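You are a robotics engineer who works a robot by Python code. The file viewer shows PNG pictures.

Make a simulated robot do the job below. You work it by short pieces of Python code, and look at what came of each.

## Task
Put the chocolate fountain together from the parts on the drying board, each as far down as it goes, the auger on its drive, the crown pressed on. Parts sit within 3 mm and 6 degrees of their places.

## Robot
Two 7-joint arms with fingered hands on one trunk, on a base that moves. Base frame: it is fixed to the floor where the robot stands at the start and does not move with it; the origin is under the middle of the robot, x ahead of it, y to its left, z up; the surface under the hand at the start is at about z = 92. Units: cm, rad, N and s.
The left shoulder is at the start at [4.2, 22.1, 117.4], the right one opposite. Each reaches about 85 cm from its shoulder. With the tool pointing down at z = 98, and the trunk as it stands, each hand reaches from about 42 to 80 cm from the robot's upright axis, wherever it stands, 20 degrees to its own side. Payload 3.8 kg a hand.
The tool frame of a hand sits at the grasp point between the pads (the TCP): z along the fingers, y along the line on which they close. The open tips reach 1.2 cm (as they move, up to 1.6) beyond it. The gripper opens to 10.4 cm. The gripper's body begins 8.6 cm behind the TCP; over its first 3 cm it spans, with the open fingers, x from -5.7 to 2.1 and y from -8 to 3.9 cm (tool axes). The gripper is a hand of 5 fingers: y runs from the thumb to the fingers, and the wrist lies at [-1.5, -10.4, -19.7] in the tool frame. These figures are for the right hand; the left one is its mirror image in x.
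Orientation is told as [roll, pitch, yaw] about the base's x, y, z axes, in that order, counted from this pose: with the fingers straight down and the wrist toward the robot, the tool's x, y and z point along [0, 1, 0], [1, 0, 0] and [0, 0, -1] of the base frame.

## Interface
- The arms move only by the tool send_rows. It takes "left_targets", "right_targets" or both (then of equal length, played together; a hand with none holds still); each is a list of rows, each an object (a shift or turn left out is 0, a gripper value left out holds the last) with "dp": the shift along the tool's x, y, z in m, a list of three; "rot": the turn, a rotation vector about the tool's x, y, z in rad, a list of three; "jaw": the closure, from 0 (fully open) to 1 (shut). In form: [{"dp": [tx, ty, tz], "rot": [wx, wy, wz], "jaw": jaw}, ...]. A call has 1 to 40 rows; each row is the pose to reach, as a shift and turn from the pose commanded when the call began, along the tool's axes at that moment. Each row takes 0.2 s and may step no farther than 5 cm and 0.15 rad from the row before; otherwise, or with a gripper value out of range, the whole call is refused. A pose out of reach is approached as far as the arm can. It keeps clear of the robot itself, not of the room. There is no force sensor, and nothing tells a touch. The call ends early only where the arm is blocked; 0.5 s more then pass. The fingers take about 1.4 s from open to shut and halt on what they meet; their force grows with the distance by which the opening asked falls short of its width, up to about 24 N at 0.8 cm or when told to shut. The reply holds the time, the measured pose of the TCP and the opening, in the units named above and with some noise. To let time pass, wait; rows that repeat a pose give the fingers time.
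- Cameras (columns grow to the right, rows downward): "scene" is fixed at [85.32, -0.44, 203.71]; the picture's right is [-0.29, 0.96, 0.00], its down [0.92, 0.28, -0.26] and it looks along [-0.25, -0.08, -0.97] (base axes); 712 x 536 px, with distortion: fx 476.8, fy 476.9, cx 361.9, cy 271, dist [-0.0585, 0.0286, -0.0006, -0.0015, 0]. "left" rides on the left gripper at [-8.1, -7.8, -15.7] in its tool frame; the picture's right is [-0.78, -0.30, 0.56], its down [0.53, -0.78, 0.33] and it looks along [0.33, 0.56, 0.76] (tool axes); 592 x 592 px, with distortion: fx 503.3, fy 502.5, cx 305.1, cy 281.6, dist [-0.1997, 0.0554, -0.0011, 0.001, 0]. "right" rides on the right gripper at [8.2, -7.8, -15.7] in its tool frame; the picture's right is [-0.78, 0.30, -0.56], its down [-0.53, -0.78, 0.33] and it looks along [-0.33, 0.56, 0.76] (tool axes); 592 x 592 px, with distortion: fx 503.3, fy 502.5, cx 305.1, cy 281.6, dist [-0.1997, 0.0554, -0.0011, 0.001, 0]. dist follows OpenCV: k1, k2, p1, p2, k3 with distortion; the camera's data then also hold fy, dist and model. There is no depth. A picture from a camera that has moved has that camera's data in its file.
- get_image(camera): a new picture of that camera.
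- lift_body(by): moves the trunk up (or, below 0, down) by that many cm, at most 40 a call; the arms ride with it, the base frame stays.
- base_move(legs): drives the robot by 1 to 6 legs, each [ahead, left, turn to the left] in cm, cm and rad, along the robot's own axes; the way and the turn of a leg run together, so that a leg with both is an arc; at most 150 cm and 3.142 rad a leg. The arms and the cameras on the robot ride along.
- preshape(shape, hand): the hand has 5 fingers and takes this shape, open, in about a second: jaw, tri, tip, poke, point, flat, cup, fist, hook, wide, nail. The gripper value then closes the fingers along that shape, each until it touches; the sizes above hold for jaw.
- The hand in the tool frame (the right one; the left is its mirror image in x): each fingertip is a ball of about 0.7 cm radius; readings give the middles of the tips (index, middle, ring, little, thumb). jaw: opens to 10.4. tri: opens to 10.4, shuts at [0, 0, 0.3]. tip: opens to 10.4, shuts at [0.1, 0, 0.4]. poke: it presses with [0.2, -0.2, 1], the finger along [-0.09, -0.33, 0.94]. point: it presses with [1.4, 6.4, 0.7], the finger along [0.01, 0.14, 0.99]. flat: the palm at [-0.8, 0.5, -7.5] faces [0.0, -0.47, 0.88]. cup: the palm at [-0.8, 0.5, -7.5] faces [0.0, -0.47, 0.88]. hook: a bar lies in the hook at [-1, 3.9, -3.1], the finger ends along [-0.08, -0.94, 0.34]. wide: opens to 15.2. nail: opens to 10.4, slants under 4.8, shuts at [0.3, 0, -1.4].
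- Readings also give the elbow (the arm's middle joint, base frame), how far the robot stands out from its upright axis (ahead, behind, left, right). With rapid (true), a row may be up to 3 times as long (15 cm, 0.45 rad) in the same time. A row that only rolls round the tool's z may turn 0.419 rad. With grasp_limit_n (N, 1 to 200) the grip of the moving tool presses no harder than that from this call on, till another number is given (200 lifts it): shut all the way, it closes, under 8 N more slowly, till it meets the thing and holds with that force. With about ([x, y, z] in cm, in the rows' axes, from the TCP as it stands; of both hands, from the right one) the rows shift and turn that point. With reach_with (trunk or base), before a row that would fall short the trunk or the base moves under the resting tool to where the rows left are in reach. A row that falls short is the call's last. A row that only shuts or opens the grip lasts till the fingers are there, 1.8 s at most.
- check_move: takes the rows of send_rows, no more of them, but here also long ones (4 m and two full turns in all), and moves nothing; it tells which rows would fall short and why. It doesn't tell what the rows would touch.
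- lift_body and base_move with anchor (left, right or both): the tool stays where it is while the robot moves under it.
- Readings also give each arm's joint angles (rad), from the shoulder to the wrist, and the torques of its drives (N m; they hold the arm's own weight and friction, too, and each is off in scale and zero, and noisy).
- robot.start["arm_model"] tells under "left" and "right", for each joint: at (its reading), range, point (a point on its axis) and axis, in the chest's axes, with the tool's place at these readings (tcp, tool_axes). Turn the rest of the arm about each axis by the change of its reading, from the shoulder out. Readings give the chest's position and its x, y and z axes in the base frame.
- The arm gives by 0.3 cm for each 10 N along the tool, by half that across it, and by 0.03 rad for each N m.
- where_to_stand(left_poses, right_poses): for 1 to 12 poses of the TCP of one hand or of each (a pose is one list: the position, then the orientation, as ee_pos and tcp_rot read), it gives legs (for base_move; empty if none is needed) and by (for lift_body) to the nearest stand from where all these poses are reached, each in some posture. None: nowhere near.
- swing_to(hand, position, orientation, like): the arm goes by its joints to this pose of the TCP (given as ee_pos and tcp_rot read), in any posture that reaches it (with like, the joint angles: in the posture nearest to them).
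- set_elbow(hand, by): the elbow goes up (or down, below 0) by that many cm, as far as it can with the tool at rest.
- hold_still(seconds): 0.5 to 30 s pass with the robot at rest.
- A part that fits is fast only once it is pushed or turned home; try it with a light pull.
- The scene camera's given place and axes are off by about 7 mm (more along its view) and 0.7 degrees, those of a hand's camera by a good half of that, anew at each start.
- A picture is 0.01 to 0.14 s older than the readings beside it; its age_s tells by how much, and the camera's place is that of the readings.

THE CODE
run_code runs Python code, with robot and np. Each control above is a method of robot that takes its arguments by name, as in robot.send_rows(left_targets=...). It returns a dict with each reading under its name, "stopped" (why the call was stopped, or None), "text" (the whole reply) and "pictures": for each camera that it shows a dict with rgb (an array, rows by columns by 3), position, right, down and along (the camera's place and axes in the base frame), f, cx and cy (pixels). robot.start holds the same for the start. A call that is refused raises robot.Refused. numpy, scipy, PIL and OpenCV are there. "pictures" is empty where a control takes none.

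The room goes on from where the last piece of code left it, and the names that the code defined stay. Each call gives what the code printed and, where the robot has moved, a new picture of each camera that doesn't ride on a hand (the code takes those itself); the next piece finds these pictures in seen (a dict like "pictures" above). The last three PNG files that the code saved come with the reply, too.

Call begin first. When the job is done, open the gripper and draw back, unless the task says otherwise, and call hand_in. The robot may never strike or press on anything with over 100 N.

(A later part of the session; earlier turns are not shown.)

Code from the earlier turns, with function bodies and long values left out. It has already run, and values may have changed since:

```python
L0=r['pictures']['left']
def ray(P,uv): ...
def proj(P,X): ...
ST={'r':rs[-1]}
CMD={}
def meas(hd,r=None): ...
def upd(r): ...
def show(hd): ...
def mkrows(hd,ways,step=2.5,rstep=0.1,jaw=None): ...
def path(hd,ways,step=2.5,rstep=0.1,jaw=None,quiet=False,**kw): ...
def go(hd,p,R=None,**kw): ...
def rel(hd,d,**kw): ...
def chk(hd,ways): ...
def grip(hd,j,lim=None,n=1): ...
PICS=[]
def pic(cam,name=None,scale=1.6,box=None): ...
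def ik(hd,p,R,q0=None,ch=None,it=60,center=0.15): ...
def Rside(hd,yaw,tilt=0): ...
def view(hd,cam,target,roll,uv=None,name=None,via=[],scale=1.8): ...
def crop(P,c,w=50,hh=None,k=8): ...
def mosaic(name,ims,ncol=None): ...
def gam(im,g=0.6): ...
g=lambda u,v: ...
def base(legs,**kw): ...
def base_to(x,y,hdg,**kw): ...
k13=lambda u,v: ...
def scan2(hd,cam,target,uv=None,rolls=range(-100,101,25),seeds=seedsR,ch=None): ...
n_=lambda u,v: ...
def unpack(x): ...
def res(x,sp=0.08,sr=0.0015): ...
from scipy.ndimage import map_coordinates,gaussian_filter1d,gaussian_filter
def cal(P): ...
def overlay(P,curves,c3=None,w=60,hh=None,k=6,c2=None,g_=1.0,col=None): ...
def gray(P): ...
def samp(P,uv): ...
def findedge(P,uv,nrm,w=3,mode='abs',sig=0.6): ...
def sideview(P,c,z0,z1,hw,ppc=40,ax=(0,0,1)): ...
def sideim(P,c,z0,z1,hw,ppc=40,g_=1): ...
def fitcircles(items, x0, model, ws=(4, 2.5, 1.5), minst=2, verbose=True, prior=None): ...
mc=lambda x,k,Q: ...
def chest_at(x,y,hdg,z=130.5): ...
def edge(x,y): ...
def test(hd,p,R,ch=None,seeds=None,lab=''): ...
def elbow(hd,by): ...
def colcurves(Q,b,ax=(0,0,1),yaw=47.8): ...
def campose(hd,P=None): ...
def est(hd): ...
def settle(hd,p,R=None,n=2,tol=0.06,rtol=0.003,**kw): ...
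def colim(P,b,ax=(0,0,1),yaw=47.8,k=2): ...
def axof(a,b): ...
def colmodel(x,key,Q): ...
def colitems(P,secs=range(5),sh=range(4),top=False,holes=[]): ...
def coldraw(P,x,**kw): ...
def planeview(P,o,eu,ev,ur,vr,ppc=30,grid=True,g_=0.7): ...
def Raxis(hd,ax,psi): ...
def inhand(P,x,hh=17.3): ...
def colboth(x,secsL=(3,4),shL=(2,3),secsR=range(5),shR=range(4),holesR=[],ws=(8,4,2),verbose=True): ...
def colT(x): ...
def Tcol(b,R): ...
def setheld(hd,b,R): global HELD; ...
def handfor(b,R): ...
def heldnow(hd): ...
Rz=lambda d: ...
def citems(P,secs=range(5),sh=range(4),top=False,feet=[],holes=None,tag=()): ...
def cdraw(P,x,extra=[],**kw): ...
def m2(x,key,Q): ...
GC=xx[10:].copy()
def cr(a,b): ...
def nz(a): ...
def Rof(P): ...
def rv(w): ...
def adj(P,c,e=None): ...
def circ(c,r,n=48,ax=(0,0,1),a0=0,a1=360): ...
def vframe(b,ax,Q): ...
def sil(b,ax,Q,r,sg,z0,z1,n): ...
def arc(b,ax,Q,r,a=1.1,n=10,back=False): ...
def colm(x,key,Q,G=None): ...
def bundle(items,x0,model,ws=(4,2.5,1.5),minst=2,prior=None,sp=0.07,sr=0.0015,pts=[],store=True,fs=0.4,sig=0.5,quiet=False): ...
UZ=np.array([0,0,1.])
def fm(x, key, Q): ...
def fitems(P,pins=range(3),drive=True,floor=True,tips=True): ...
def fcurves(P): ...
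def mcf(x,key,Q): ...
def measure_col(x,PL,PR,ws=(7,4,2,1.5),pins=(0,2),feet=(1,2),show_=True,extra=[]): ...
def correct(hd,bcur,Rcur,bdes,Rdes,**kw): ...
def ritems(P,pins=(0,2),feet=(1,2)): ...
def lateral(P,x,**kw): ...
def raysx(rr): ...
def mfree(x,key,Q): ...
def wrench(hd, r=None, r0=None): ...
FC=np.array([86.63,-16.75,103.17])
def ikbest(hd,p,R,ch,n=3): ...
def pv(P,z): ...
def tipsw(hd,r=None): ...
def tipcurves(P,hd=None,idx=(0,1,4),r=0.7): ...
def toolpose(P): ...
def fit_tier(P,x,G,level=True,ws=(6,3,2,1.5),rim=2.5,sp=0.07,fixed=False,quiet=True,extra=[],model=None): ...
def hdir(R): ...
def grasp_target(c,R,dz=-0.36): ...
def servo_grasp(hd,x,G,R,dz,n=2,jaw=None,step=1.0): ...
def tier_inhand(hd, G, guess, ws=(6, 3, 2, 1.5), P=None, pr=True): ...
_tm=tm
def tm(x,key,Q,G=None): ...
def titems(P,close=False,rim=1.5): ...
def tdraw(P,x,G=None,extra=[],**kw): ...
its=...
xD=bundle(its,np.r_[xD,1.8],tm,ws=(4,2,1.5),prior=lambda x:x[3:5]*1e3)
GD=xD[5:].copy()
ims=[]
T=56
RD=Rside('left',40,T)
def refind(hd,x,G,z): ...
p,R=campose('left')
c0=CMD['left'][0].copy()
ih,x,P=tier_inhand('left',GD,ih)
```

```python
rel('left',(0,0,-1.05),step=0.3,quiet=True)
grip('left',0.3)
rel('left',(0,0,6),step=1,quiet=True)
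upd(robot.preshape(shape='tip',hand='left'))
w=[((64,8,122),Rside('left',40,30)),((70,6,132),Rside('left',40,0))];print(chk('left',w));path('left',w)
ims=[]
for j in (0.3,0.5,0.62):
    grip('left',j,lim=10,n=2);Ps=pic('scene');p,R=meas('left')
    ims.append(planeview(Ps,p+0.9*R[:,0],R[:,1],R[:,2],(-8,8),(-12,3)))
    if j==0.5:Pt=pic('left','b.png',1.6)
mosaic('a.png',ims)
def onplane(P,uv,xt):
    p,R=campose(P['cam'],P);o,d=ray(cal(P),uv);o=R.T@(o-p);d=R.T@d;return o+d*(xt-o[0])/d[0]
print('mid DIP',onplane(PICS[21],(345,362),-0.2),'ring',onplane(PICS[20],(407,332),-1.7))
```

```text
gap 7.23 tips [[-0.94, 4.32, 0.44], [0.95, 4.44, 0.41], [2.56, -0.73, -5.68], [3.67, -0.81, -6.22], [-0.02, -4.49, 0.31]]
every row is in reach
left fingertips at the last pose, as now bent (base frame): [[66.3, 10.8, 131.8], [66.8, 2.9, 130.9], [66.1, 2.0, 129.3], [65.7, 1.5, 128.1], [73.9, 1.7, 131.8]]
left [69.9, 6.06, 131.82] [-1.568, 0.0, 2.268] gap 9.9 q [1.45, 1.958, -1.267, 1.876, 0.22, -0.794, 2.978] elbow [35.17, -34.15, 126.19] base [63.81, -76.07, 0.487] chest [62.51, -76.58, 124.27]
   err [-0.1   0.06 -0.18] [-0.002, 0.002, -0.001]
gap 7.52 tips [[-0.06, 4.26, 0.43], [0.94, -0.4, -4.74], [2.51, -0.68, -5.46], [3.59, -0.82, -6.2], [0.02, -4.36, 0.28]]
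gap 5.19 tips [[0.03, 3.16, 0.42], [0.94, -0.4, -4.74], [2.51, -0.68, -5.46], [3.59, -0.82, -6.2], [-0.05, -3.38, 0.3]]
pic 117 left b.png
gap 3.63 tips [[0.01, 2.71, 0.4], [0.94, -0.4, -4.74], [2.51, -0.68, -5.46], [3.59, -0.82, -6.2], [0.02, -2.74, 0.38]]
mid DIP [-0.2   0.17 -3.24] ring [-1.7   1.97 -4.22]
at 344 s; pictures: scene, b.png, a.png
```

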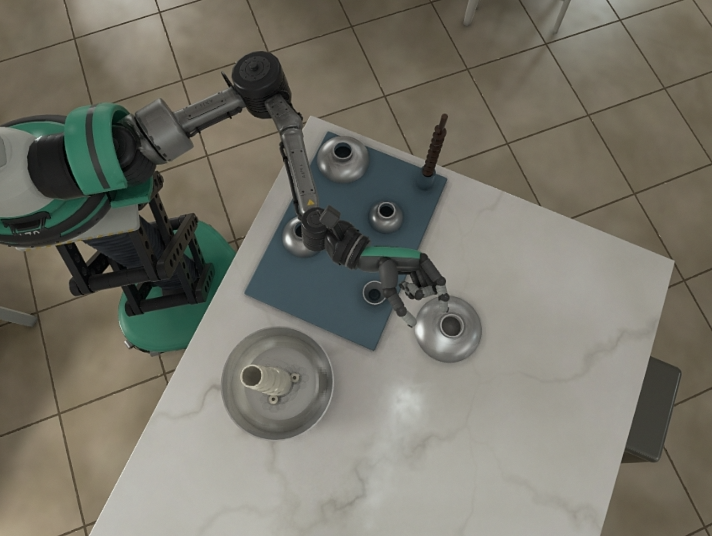

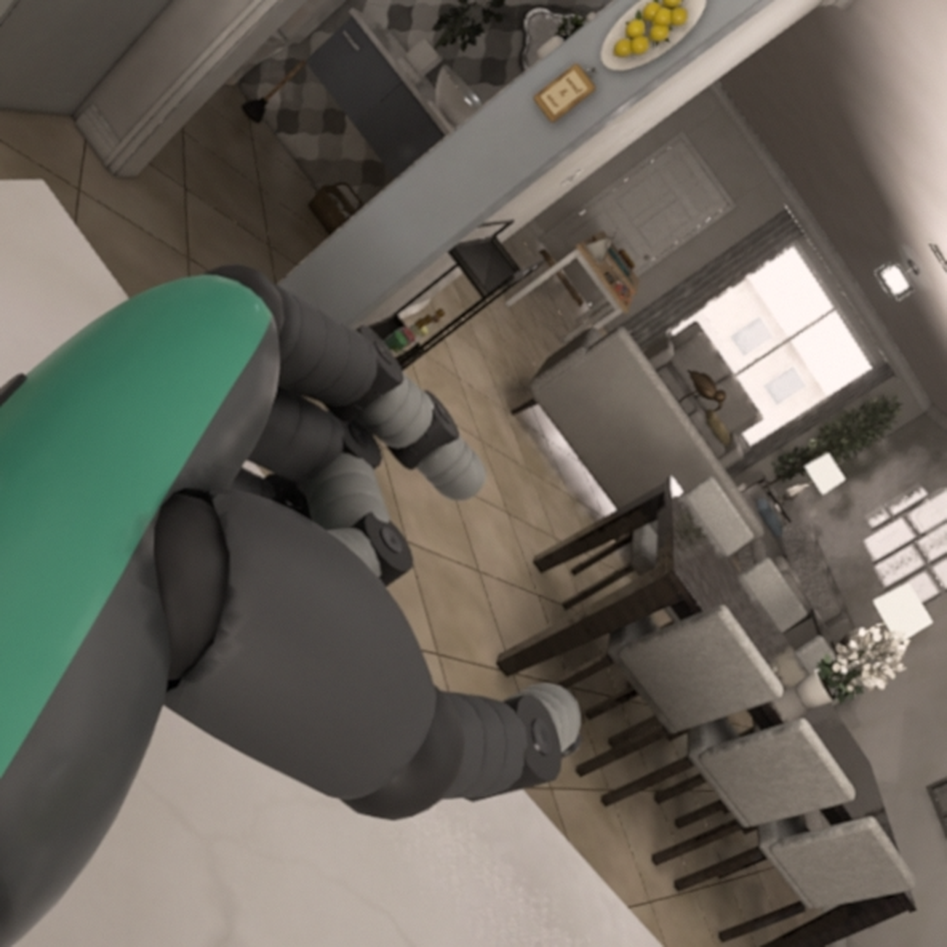

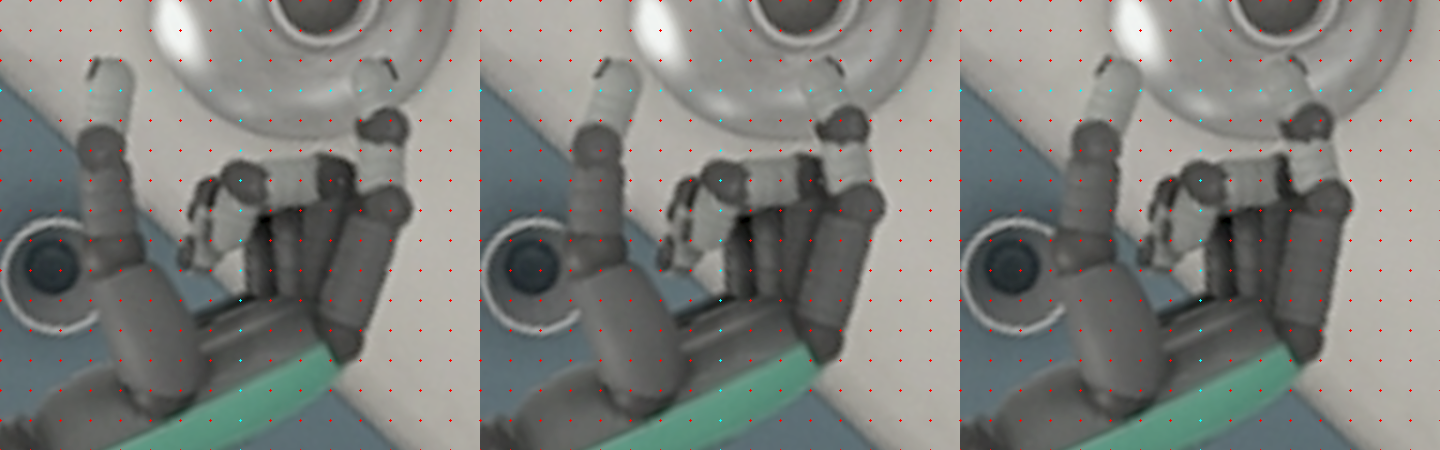

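```python
T=38;RD=Rside('left',40,T)
grip('left',0.2)
def grasp_target(c,R,dz=-0.63): return np.array(c[:3])-0.26*hdir(R)+0.08*R[:,1]+[0,0,dz]
xD[:3]=[63.5,15.7,96.77]
w=[((63,12,115),RD),(grasp_target(xD,RD,3.5),RD)];print(chk('left',w+[(grasp_target(xD,RD),RD)]));path('left',w);upd(robot.hold_still(seconds=0.5))
xD[:5]=refind('left',xD,GD,96.77)
P=servo_grasp('left',xD,GD,RD,1.2,n=1,step=0.8)
xD[:5]=refind('left',xD,GD,96.77)
tdraw(PICS[-1],xD,GD,extra=[tipcurves(PICS[-1],idx=(0,4))],c2=(330,380),w=170,k=2).save('b.png')
P=servo_grasp('left',xD,GD,RD,-0.63,n=2,step=0.5)
p,R=campose('left');ih=(R.T@(xD[:3]-p),R.T@UZ)
grip('left',0.42,lim=10)
ih,x,P=tier_inhand('left',GD,ih);print(ST['r']['left_joint torques'])
tdraw(P,x,GD,extra=[tipcurves(P,idx=(0,4))],c2=(330,380),w=170,k=3).save('a.png')
```

```text
gap 8.64 tips [[-0.02, 4.88, 0.49], [0.94, -0.4, -4.74], [2.51, -0.68, -5.46], [3.59, -0.82, -6.2], [0.0, -4.96, 0.32]]
every row is in reach
left fingertips at the last pose, as now bent (base frame): [[60.3, 19.7, 95.7], [60.2, 12.7, 98.2], [59.1, 11.4, 97.4], [58.3, 10.5, 97.0], [66.6, 12.0, 95.8]]
left [63.23, 15.86, 100.05] [-0.906, 0.004, 2.267] gap 8.64 q [1.121, 1.66, -1.531, 1.232, 0.536, -0.454, 2.604] elbow [42.26, -29.09, 124.26] base [63.81, -76.07, 0.487] chest [62.43, -76.66, 124.2]
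   err [-0.02  0.27 -0.22] [-0.004, -0.001, -0.002]
refind [63.43 15.45 96.7 ]
servo err [-0.04 -0.37 -2.2 ] e [-0.    0.01  0.06]
final err [ 0.04  0.07 -0.03]
refind [63.45 15.43 96.71]
servo err [ 0.04  0.07 -1.86] e [-0.01 -0.    0.05]
servo err [-0.08 -0.06  0.05] e [-0.03 -0.09 -0.05]
final err [ 0.06 -0.02  0.01]
gap 5.93 tips [[-0.02, 3.68, 0.42], [0.94, -0.4, -4.74], [2.51, -0.68, -5.46], [3.6, -0.79, -6.1], [0.03, -3.81, 0.36]]
t 353.2 inhand [-0.7  -0.11 -0.16] [-0.783, -0.001, -0.622] world [63.42 15.44 96.67] tilt [0.06 0.04] gap 5.93
[5.18, 8.38, 6.42, -2.74, -0.37, 0.06, -0.1]
at 353 s; pictures: scene, b.png, a.png
```

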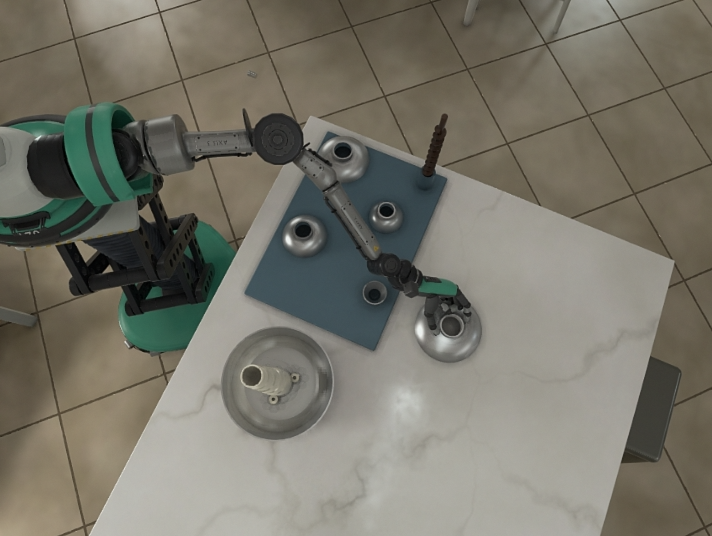

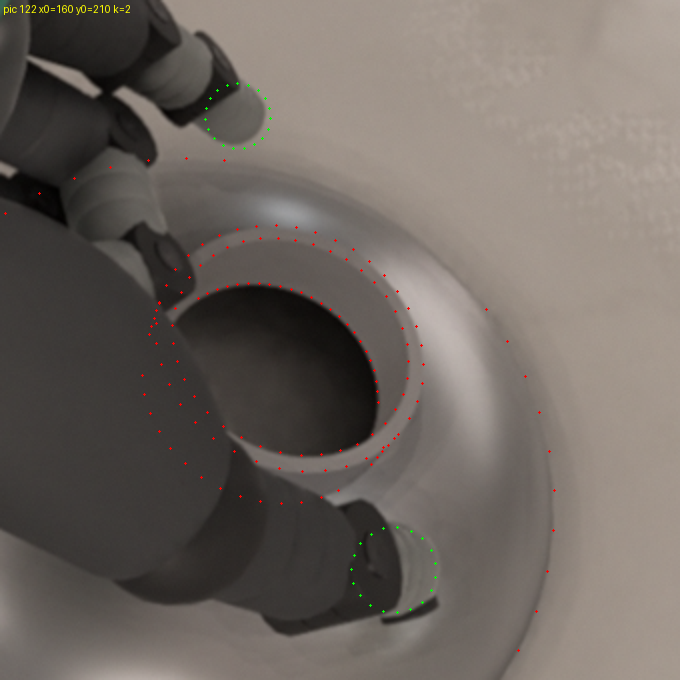

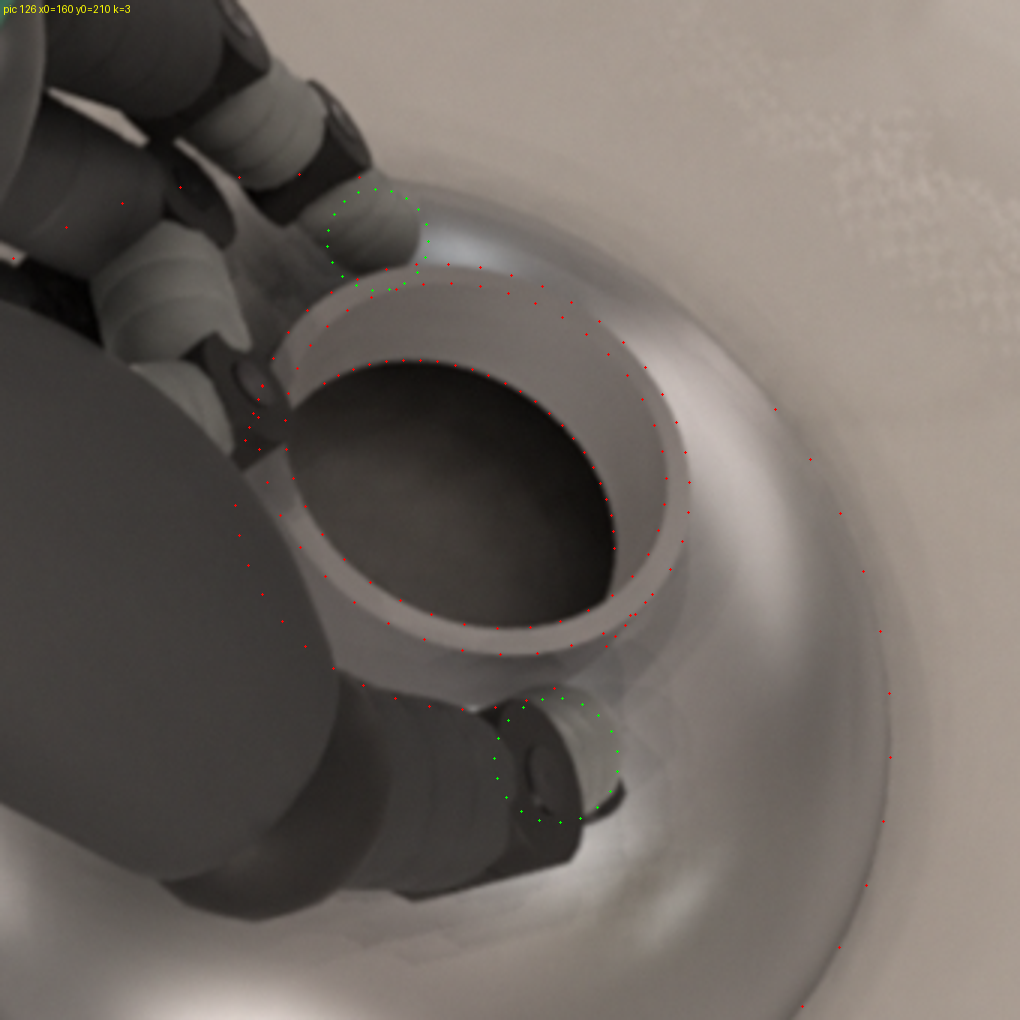

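```python
for i in range(119,127):print(i,PICS[i]['st']['left_ee_pos'],PICS[i]['st']['left_joint torques'],PICS[i]['st']['left_joint angles'],PICS[i]['st']['left_fingertips'][1:4])
print(wrench('left',r0=PICS[122]['st']))
```

```text
119 [63.24, 15.86, 100.06] [5.0, 7.59, 7.02, -2.49, -0.41, 0.29, -0.11] [1.121, 1.66, -1.531, 1.232, 0.536, -0.454, 2.604] [[0.94, -0.4, -4.74], [2.51, -0.68, -5.46], [3.59, -0.82, -6.2]]
120 [63.24, 15.86, 100.06] [5.0, 7.59, 7.02, -2.49, -0.41, 0.29, -0.11] [1.121, 1.66, -1.531, 1.232, 0.536, -0.454, 2.604] [[0.94, -0.4, -4.74], [2.51, -0.68, -5.46], [3.59, -0.82, -6.2]]
121 [63.1, 15.39, 97.94] [5.03, 8.15, 6.95, -2.56, -0.45, 0.09, -0.07] [1.098, 1.639, -1.574, 1.23, 0.407, -0.452, 2.772] [[0.94, -0.4, -4.74], [2.51, -0.68, -5.46], [3.59, -0.82, -6.2]]
122 [63.1, 15.39, 97.94] [5.03, 8.15, 6.95, -2.56, -0.45, 0.09, -0.07] [1.098, 1.639, -1.574, 1.23, 0.407, -0.452, 2.772] [[0.94, -0.4, -4.74], [2.51, -0.68, -5.46], [3.59, -0.82, -6.2]]
123 [63.1, 15.39, 97.94] [5.03, 8.15, 6.95, -2.56, -0.45, 0.09, -0.07] [1.098, 1.639, -1.574, 1.23, 0.407, -0.452, 2.772] [[0.94, -0.4, -4.74], [2.51, -0.68, -5.46], [3.59, -0.82, -6.2]]
124 [63.19, 15.61, 96.12] [5.16, 8.4, 6.33, -3.11, -0.45, -0.07, -0.08] [1.075, 1.597, -1.6, 1.183, 0.34, -0.429, 2.868] [[0.94, -0.4, -4.74], [2.51, -0.68, -5.46], [3.59, -0.82, -6.2]]
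125 [63.05, 15.49, 96.03] [5.02, 8.93, 6.43, -2.53, -0.46, 0.0, -0.04] [1.075, 1.602, -1.597, 1.18, 0.38, -0.417, 2.817] [[0.94, -0.4, -4.74], [2.51, -0.68, -5.46], [3.59, -0.82, -6.2]]
126 [63.05, 15.47, 96.02] [5.18, 8.38, 6.42, -2.74, -0.37, 0.06, -0.1] [1.075, 1.602, -1.597, 1.182, 0.38, -0.417, 2.819] [[0.94, -0.4, -4.74], [2.51, -0.68, -5.46], [3.6, -0.79, -6.1]]
[0.44 0.16 0.16]
at 353 s; pictures: none, as the robot has not moved
```

```python
grip('left',0.56,lim=8);upd(robot.hold_still(seconds=1.5));print(ST['r']['left_fingertips'])
ih,x,P=tier_inhand('left',GD,ih,ws=(8,5,3,2,1.5))
rel('left',(0,0,1.4),step=0.3,quiet=True)
ih,x,P=tier_inhand('left',GD,ih,ws=(8,5,3,2,1.5));print(ST['r']['left_fingertips'])
upd(robot.hold_still(seconds=3))
ih,x,P=tier_inhand('left',GD,ih)
c0=CMD['left'][0].copy()
path('left',[(c0+[3,0,0],None),(c0+[0,-3,0],None),(c0+[-3,0,0],None),(c0,None)],step=1.5,quiet=True)
ih,x,P=tier_inhand('left',GD,ih)
upd(robot.hold_still(seconds=10))
ih,x,P=tier_inhand('left',GD,ih);print(ST['r']['left_fingertips'],ST['r']['left_joint torques'])
tdraw(P,x,GD,extra=[tipcurves(P,idx=(0,4))],c2=(330,380),w=170,k=3).save('a.png')
```

```text
gap 4.82 tips [[0.04, 3.14, 0.47], [0.84, -0.48, -5.11], [2.45, -0.68, -5.98], [3.62, -0.82, -6.56], [0.06, -3.21, 0.34]]
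[[0.04, 3.14, 0.47], [0.95, -0.16, -5.84], [2.56, -0.61, -6.53], [3.72, -0.68, -7.04], [-0.01, -3.4, 0.39]]
t 355.8 inhand [-0.69  0.02 -0.17] [-0.783, -0.002, -0.622] world [63.31 15.53 96.68] tilt [0.07 0.02] gap 4.78
t 357.1 inhand [-0.68  0.03 -0.15] [-0.784, -0.005, -0.62] world [63.38 15.54 98.1 ] tilt [ 0.22 -0.09] gap 4.81
[[0.04, 3.14, 0.47], [0.95, -0.16, -5.84], [2.56, -0.61, -6.53], [3.72, -0.68, -7.04], [-0.01, -3.4, 0.39]]
t 360.1 inhand [-0.68  0.03 -0.15] [-0.788, -0.005, -0.616] world [63.39 15.57 98.07] tilt [0.5  0.14] gap 4.81
t 362.5 inhand [-0.68  0.03 -0.14] [-0.792, -0.004, -0.61] world [63.38 15.55 98.12] tilt [0.9  0.41] gap 4.76
t 372.5 inhand [-0.68  0.03 -0.14] [-0.79, -0.008, -0.613] world [63.4  15.51 98.1 ] tilt [0.78 0.03] gap 4.75
[[0.04, 3.14, 0.47], [0.9, -0.24, -5.86], [2.53, -0.56, -6.62], [3.72, -0.61, -7.1], [0.01, -3.18, 0.34]] [5.55, 9.24, 7.27, -2.84, -0.46, 0.12, -0.08]
at 373 s; pictures: scene, a.png
```

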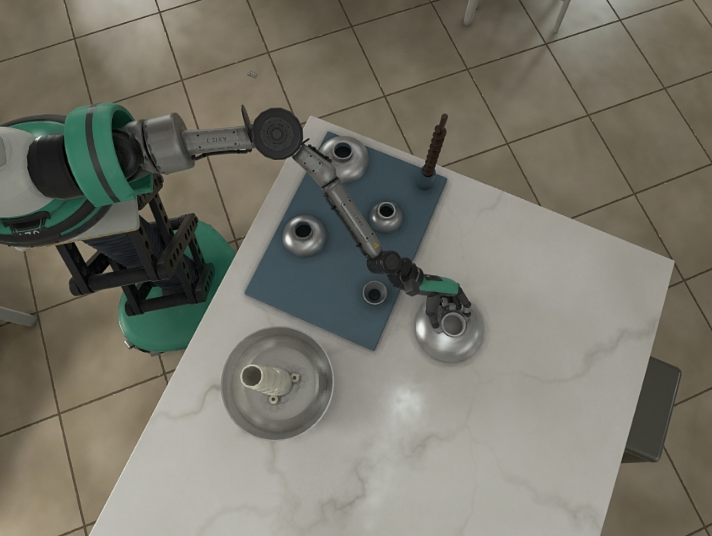

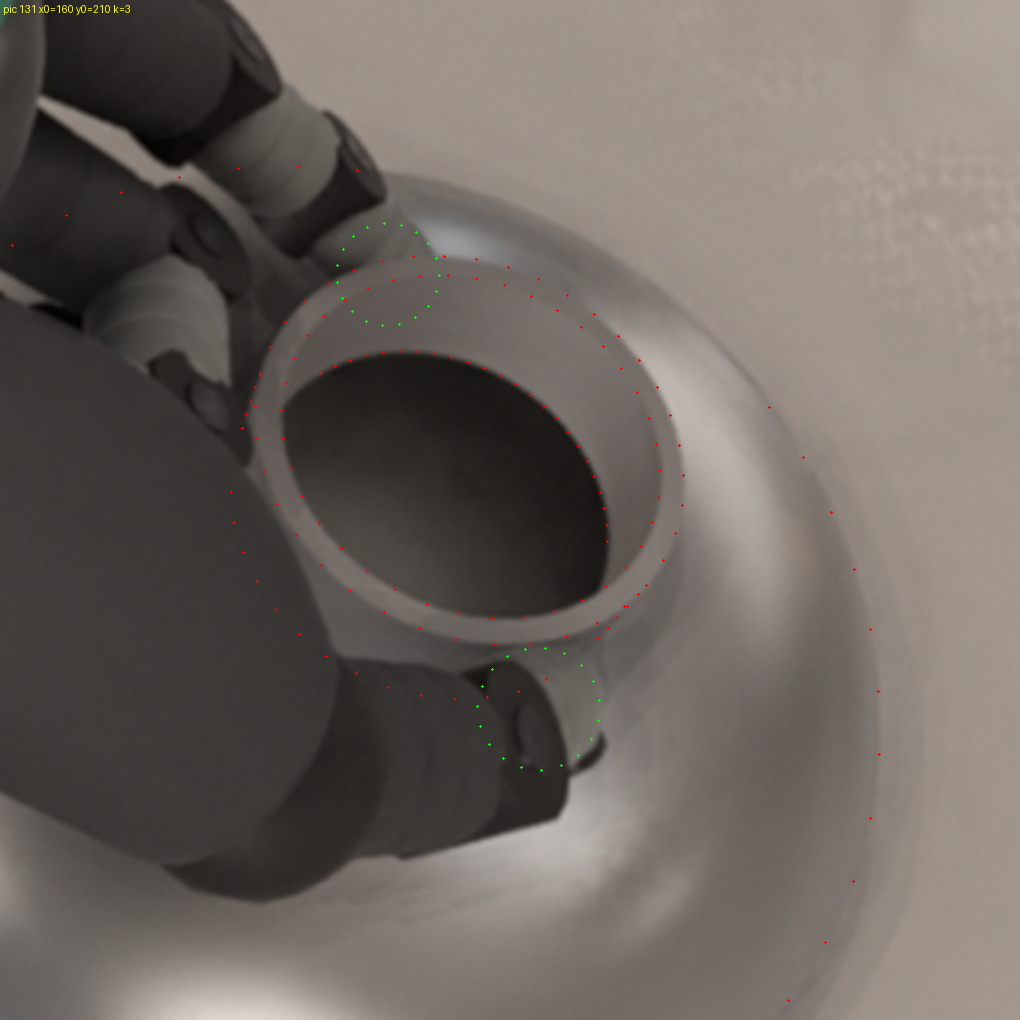

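```python
def sim(hd,ways,ch=None,q=None):
    q=np.array(ST['r'][hd+'_joint angles']) if q is None else q;worst=9;we=0;ez=999
    for p,R in mkrows(hd,ways,4,0.15):
        q,err,mg,pts=ik(hd,p,R,q,ch,it=14,center=0.05);worst=min(worst,mg);we=max(we,err);ez=min(ez,pts[3][2])
    print('  sim: worst mg %.2f err %.2f'%(worst,we),'q',q,'elbow',pts[3],'min elbow z %.0f'%ez);return q
for psi in (-15,0,15):
    Rp=Rside('left',psi,T)
    w=[((66,12,104),Rside('left',32,T)),((68,4,120),Rside('left',20,T)),((72,-2,138),Rside('left',10,T)),(FC+[0,0,34],Rp),(FC+[0,0,9.8],Rp)]
    print(psi,chk('left',w)[:300]);sim('left',w[:-1]);sim('left',w)
```

```text
-15 every row is in reach
left fingertips at the last pose, as now bent (base frame): [[87.7, -13.8, 112.5], [81.5, -15.5, 115.7], [79.9, -15.4, 114.9], [78.8, -15.2, 114.2], [86.0, -19.8, 112.6]]
  sim: worst mg 0.39 err 0.00 q [ 1.06  1.51 -0.22  1.83  1.43 -1.32  1.43] elbow [ 45.06 -27.86 125.13] min elbow z 125
  sim: worst mg 0.37 err 0.00 q [ 0.94  1.95 -1.03  2.15  1.07 -0.39  1.87] elbow [ 37.49 -33.03 130.45] min elbow z 125
0 every row is in reach
left fingertips at the last pose, as now bent (base frame): [[86.9, -13.6, 112.5], [81.4, -16.9, 115.7], [79.8, -17.2, 114.9], [78.7, -17.3, 114.2], [86.8, -19.9, 112.6]]
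  sim: worst mg 0.39 err 0.00 q [ 0.5   1.79  0.19  1.95  1.36 -1.23  1.82] elbow [ 41.94 -30.33 131.46] min elbow z 125
  sim: worst mg 0.24 err 0.00 q [-0.1   0.81  0.53  2.27  0.6  -1.28  1.56] elbow [ 44.83 -35.84 104.75] min elbow z 105
15 every row is in reach
left fingertips at the last pose, as now bent (base frame): [[86.1, -13.6, 112.5], [81.6, -18.2, 115.7], [80.2, -18.9, 114.9], [79.1, -19.3, 114.2], [87.6, -19.7, 112.6]]
  sim: worst mg 0.39 err 0.00 q [ 0.31  1.96  0.31  2.    1.27 -1.33  2.17] elbow [ 42.76 -31.8  136.16] min elbow z 125
  sim: worst mg 0.18 err 0.00 q [ 0.68  1.81 -0.71  2.33  0.59 -1.11  2.65] elbow [ 40.98 -30.35 129.44] min elbow z 125
at 373 s; pictures: scene
```

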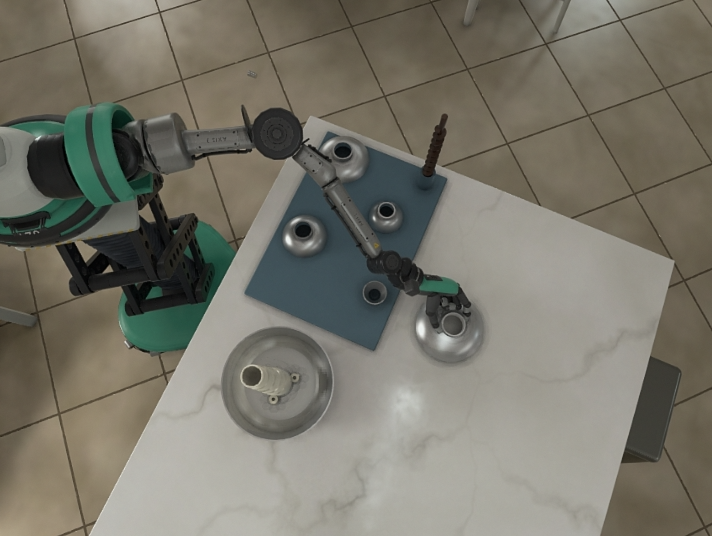

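```python
def hand_for_tier(c,psi,ih,hd='left',t=None):
    R=Rside(hd,psi,T if t is None else t);a=R@ih[1];w=np.cross(a,UZ);R=rv(w)@R
    return np.array(c)-R@ih[0],R
path('left',[((66,12,104),Rside('left',32,T))],step=1.5,rstep=0.05,quiet=True)
ih,x,P=tier_inhand('left',GD,ih)
path('left',[((68,4,120),Rside('left',20,T)),((72,-2,138),Rside('left',8,T))],step=2,rstep=0.05)
ih,x,P=tier_inhand('left',GD,ih)
path('left',[hand_for_tier(FC+[0,0,34.5],-15,ih)],step=1.5,rstep=0.05)
ih,x,P=tier_inhand('left',GD,ih)
xcol=np.r_[FC,0,0,122.4]
tdraw(P,x,GD,extra=[np.vstack([colm(xcol,k,cal(P)) for _,k,_ in citems(P,top=True)])]).save('a.png')
```

```text
t 374.2 inhand [-0.66  0.03 -0.16] [-0.79, 0.007, -0.613] world [ 66.11  12.25 104.59] tilt [-0.02  0.69] gap 4.74
left [71.86, -1.69, 137.8] [-0.908, 0.001, 1.713] gap 4.74 q [1.045, 1.953, -0.471, 1.588, 1.587, -1.07, 1.363] elbow [36.84, -33.98, 131.52] base [63.81, -76.07, 0.487] chest [62.55, -76.63, 124.2]
   err [-0.14  0.31 -0.2 ] [-0.001, -0.001, 0.003]
t 378.4 inhand [-0.64  0.02 -0.15] [-0.801, -0.003, -0.598] world [ 72.27  -1.72 138.51] tilt [ 1.06 -0.03] gap 4.74
left [86.29, -16.69, 137.04] [-0.925, 0.003, 1.309] gap 4.74 q [0.932, 1.639, -0.18, 1.847, 1.529, -1.196, 1.436] elbow [42.55, -29.38, 127.23] base [63.81, -76.07, 0.487] chest [62.55, -76.62, 124.2]
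   err [-0.08  0.01 -0.02] [0.001, 0.004, 0.0]
t 381.8 inhand [-0.64  0.02 -0.14] [-0.804, -0.003, -0.595] world [ 86.56 -16.67 137.57] tilt [ 0.52 -0.2 ] gap 4.74
at 382 s; pictures: scene, a.png
```

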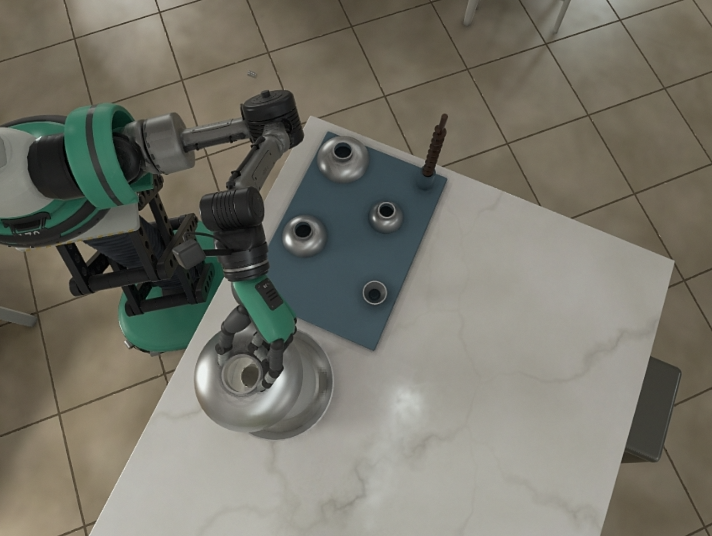

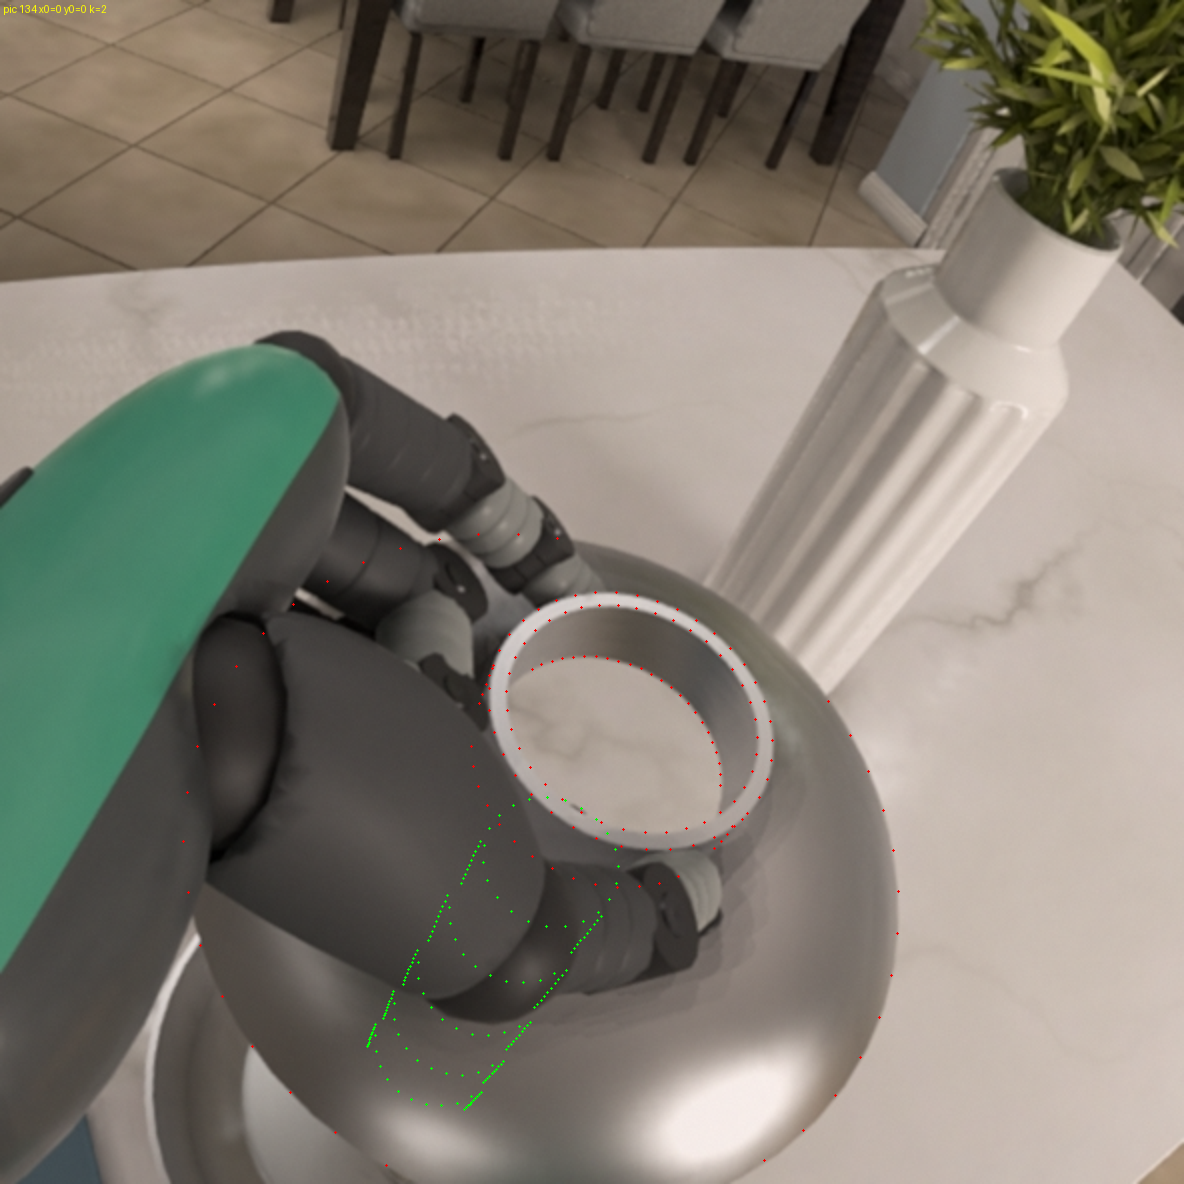

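```python
ZT=FC[2]+GC[9]
def rel_measure(hd,G,ih,secs=(),sh=(),top=True,name=None,ws=(6,3,2,1.5),xcol=xcol):
    P=pic(hd);p,R=campose(hd,P);c=p+R@ih[0];ax=R@ih[1];x0=np.r_[c,ax[:2]/ax[2]]
    x0=fit_tier(P,x0,G,level=False,ws=ws);ih=(R.T@(x0[:3]-p),R.T@axof(x0[3],x0[4]));P.pop('e')
    # camera offset from the column alone
    bundle(citems(P,secs=secs,sh=sh,top=top),[0.],lambda x,k,Q:colm(xcol,k,Q),ws=ws,prior=lambda x:x,sp=0.12,quiet=True)
    p,R=toolpose(P);c=p+R@ih[0];ax=R@ih[1];x=np.r_[c,ax[:2]/ax[2]];cb=c-ax*0.9
    print('t',ST['r']['t'],'bore off',cb[:2]-xcol[:2],'collar top h %.2f'%(c[2]-FC[2]),'tilt',np.degrees(x[3:5]),'inhand',ih[0],np.round(ih[1],3).tolist(),'e',P['e'][:3],'gap',ST['r'][hd+'_finger_gap'])
    if name: tdraw(P,x,G,extra=[np.vstack([colm(xcol,k,cal(P)) for _,k,_ in citems(P,secs=secs,sh=sh,top=top)])],**(dict(c2=(370,296),w=222,hh=296,k=2) if hd=='left' else {})).save(name)
    return ih,x,P
def tier_to(hd,x,h,step=0.6,gain=1.0,xcol=xcol,level=True):
    ax=axof(x[3],x[4]);R=rv(np.cross(ax,UZ)) if level else np.eye(3);pm,_=est(hd);p,Rc=CMD[hd]
    tgt=np.r_[x[:2]+gain*(xcol[:2]-x[:2]),FC[2]+h]
    pn=tgt+R@(pm-x[:3])+(p-pm)
    if np.linalg.norm((pn-p)[:2])>0.03 or level: w=[(np.r_[pn[:2],p[2]-min(0.3,max(0,p[2]-pn[2]))],R@Rc),(pn,R@Rc)]
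    else: w=[(pn,Rc)]
    return path(hd,w,step=step,rstep=0.02,quiet=True)
tier_to('left',x,30.0,step=1)
ih,x,P=rel_measure('left',GD,ih,name='a.png')
```

```text
t 383.3 bore off [-0.04  0.01] collar top h 30.07 tilt [-0.02  0.34] inhand [-0.64  0.03 -0.13] [-0.806, 0.0, -0.592] e [-0.03 -0.07  0.01] gap 4.74
at 383 s; pictures: scene, a.png
```

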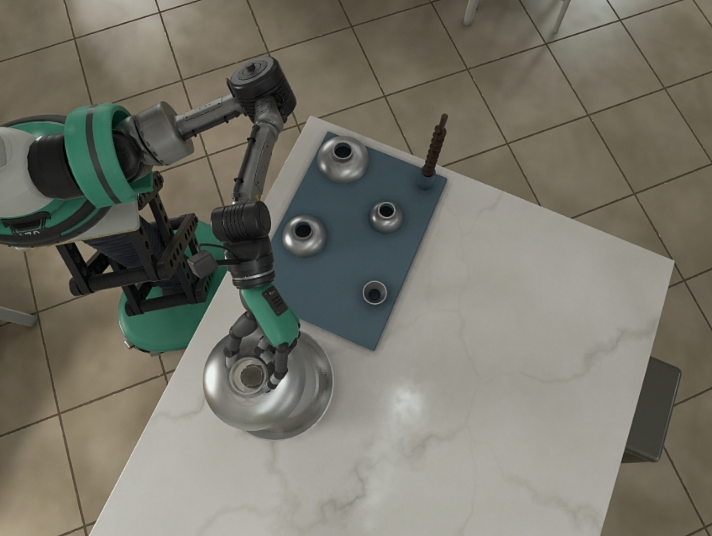

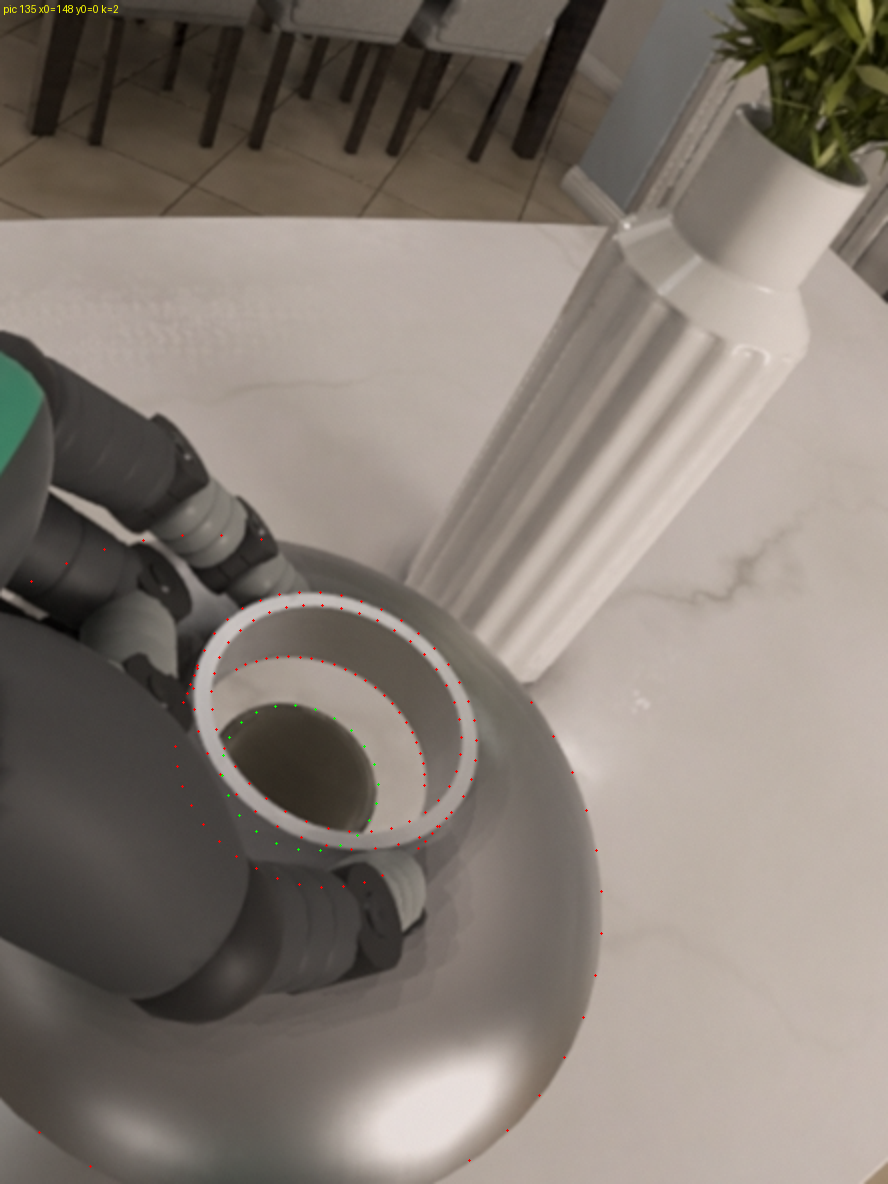

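```python
def tier_fit2(hd,G,ih,P,ws=(4,2,1.5)):
    p,R=campose(hd,P);c=p+R@ih[0];ax=R@ih[1];x0=np.r_[c,ax[:2]/ax[2]]
    def m(x,k,Q):
        if k[0]=='rof':return arc(x[:3],axof(x[3],x[4]),Q,G[0],2.0,30)
        return tm(x,k,Q,G)
    x=bundle([(P,('rof',),'abs'),(P,('rif',),'abs'),(P,('rim',2.6),'abs')],x0,m,ws=ws,prior=lambda x:np.r_[(x[:3]-x0[:3])/0.05,(x[3:]-x0[3:])/0.05],sp=0.002,sr=1e-4,quiet=True,store=False)
    return (R.T@(x[:3]-p),R.T@axof(x[3],x[4]))
def rel2(hd,G,ih,secs=(),sh=(),top=True,name=None,ws=(5,3,2,1.5)):
    P=pic(hd);ih=tier_fit2(hd,G,ih,P)
    bundle(citems(P,secs=secs,sh=sh,top=top),[0.],lambda x,k,Q:colm(xcol,k,Q),ws=ws,prior=lambda x:x,sp=0.12,quiet=True)
    p,R=toolpose(P);c=p+R@ih[0];ax=R@ih[1];x=np.r_[c,ax[:2]/ax[2]];cb=c-ax*0.9
    print('t',ST['r']['t'],'bore off',cb[:2]-xcol[:2],'h %.2f'%(c[2]-FC[2]),'tilt',np.degrees(x[3:5]),'inhand',ih[0],np.round(ih[1],3).tolist(),'e',P['e'][:3],'gap',ST['r'][hd+'_finger_gap'],'tau',ST['r'][hd+'_joint torques'])
    if name: tdraw(P,x,G,extra=[np.vstack([colm(xcol,k,cal(P)) for _,k,_ in citems(P,secs=secs,sh=sh,top=top)])],**(dict(c2=(370,296),w=222,hh=296,k=2) if hd=='left' else {})).save(name)
    return ih,x,P
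tier_to('left',x,26,step=0.8)
ih,x,P=rel2('left',GD,ih,name='a.png')
tier_to('left',x,21,step=0.8)
ih,x,P=rel2('left',GD,ih,secs=(4,),sh=(3,),name='b.png');show('left')
```

```text
t 385.0 bore off [-0.01 -0.25] h 26.11 tilt [-0.19 -0.19] inhand [-0.63  0.03 -0.14] [-0.803, -0.002, -0.596] e [-0.23 -0.17  0.21] gap 4.74 tau [4.12, 6.01, 8.58, -2.87, -0.33, 1.45, -0.02]
t 386.8 bore off [0.02 0.29] h 20.89 tilt [ 0.11 -0.75] inhand [-0.6   0.02 -0.13] [-0.808, -0.01, -0.589] e [-0.07 -0.06  0.14] gap 4.74 tau [4.23, 6.74, 8.5, -2.87, -0.28, 1.41, -0.04]
left [86.5, -16.38, 123.32] [-0.934, 0.0, 1.31] gap 4.74 q [1.005, 1.977, -0.791, 2.086, 1.524, -0.585, 1.546] elbow [37.05, -33.76, 131.28] base [63.81, -76.07, 0.487] chest [62.54, -76.63, 124.2]
at 387 s; pictures: scene, a.png, b.png
```

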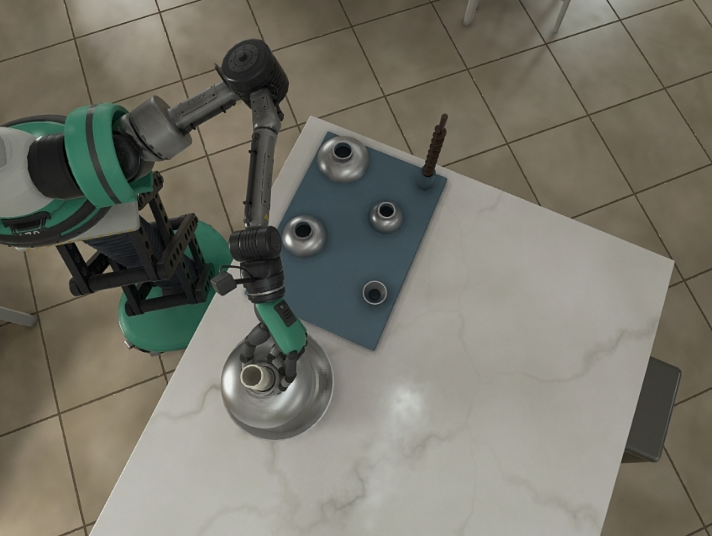

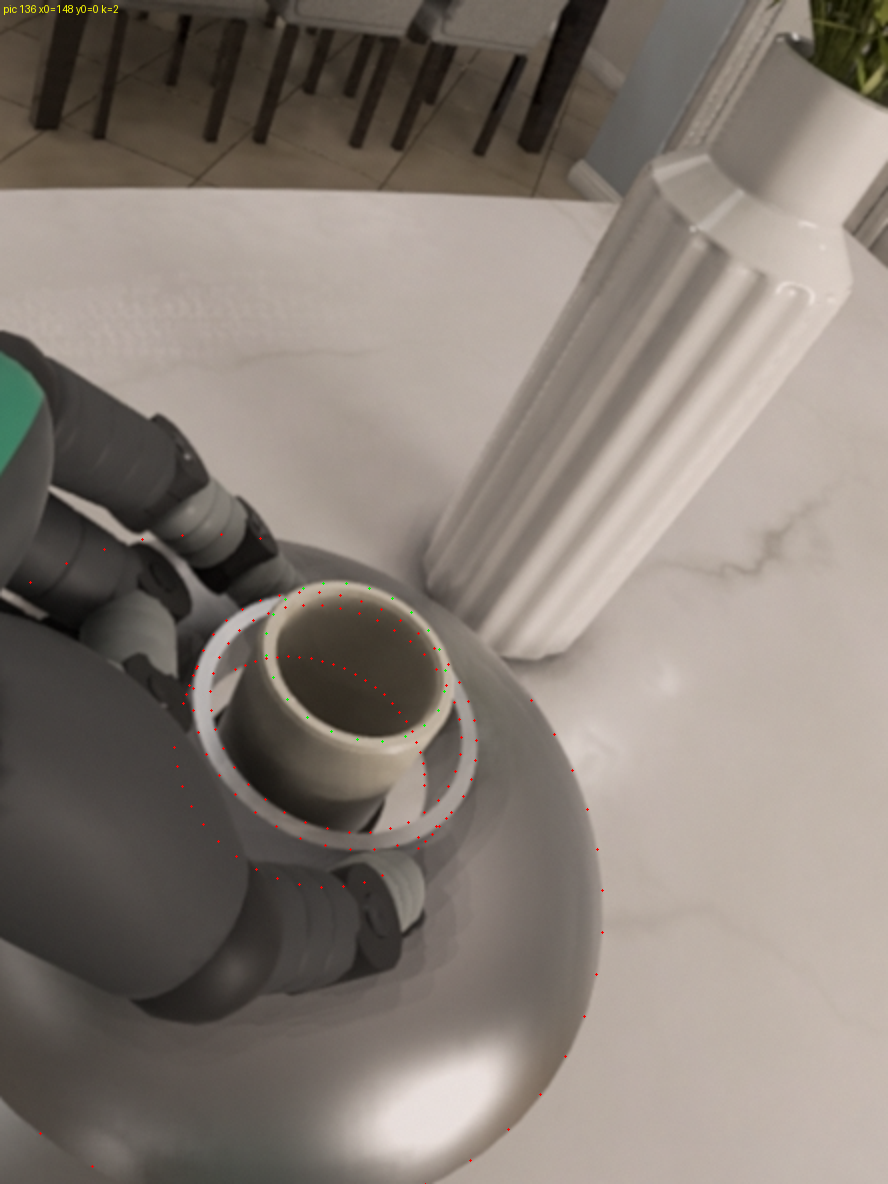

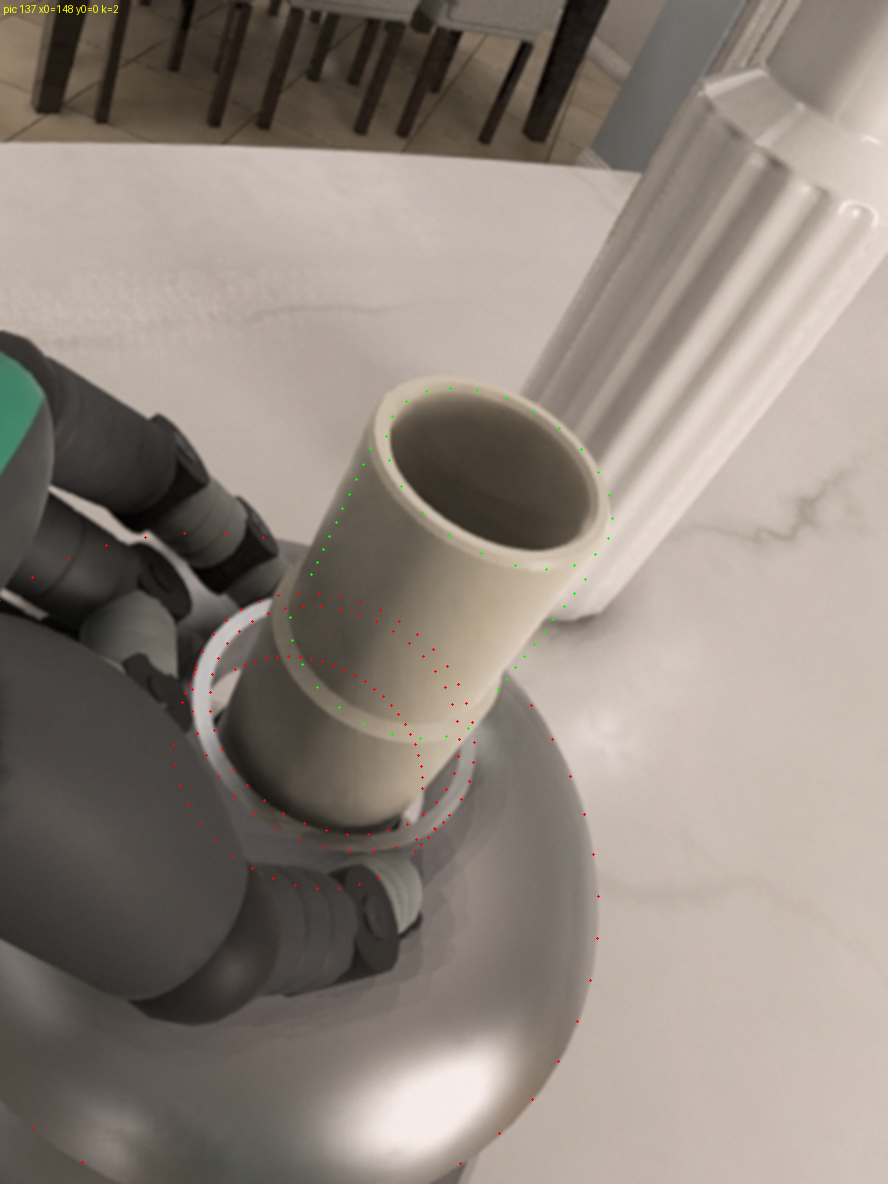

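```python
def gradimg(P):
    if 'gr' not in P:
        G=gray(P);P['gr']=np.stack([gaussian_filter(G,(0.9,0.9,0),order=(0,1,0)),gaussian_filter(G,(0.9,0.9,0),order=(1,0,0))],-1)
    return P['gr']
def escore(P,Q,curves,cap=12):
    Gr=gradimg(P);tot=[]
    for cv in curves:
        uv=proj(Q,cv);t=np.gradient(uv,axis=0);n=np.c_[t[:,1],-t[:,0]];n/=np.linalg.norm(n,axis=1)[:,None]+1e-9
        i=np.clip(np.round(uv).astype(int),0,591);gq=np.linalg.norm((Gr[i[:,1],i[:,0]]*n[:,None,:]).sum(-1),axis=1)
        tot.append(np.minimum(gq,cap))
    return np.concatenate(tot).mean()
RI=1.53
def colxy_model(x,k,Q):
    xc_=np.r_[x[:2],FC[2],0,0,122.4]
    if k[0]=='ti':return circ(xc_[:3]+[0,0,GC[9]],RI,36)
    if k[0]=='tob':return arc(xc_[:3]+[0,0,GC[9]],UZ,Q,GC[4],1.5,16,back=True)
    return colm(xc_,k,Q)
def find_col(P,secs=(),top=True,rad=0.6):
    keys=([('ti',),('tob',)] if top else [])+[('s',i,sg) for i in secs for sg in(-1,1)];Q=cal(P)
    base_=[colxy_model(FC[:2],k,Q) for k in keys];g_=np.arange(-rad,rad+.01,.04)
    sc=np.array([[escore(P,Q,[c+[dx,dy,0] for c in base_]) for dy in g_] for dx in g_]);i,j=np.unravel_index(sc.argmax(),sc.shape)
    x=bundle([(P,k,'abs') for k in keys],FC[:2]+[g_[i],g_[j]],colxy_model,ws=(2,1.5),sp=0.002,sr=1e-4,quiet=True,store=False)
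    return x,np.vstack([colxy_model(x,k,Q) for k in keys])
ims=[]
for i,secs in ((135,()),(136,()),(137,(4,))):
    P=PICS[i];P.pop('e',None);cx,cv=find_col(P,secs);p,R=campose('left',P);c=p+R@(ih[0]-0.9*ih[1]);print(i,cx-FC[:2],'bore off',c[:2]-cx,c[2]+0.9-FC[2])
    ims.append(overlay(P,[cv],c2=(350,320),w=120,hh=150,k=2))
mosaic('a.png',ims)
```

```text
135 [-0.12  0.12] bore off [ 0.08 -0.03] 30.035283852835718
136 [0.06 0.02] bore off [ 0.13 -0.1 ] 25.87307013338183
137 [-0.08  0.18] bore off [0.17 0.17] 20.751418460152692
at 387 s; pictures: a.png
```

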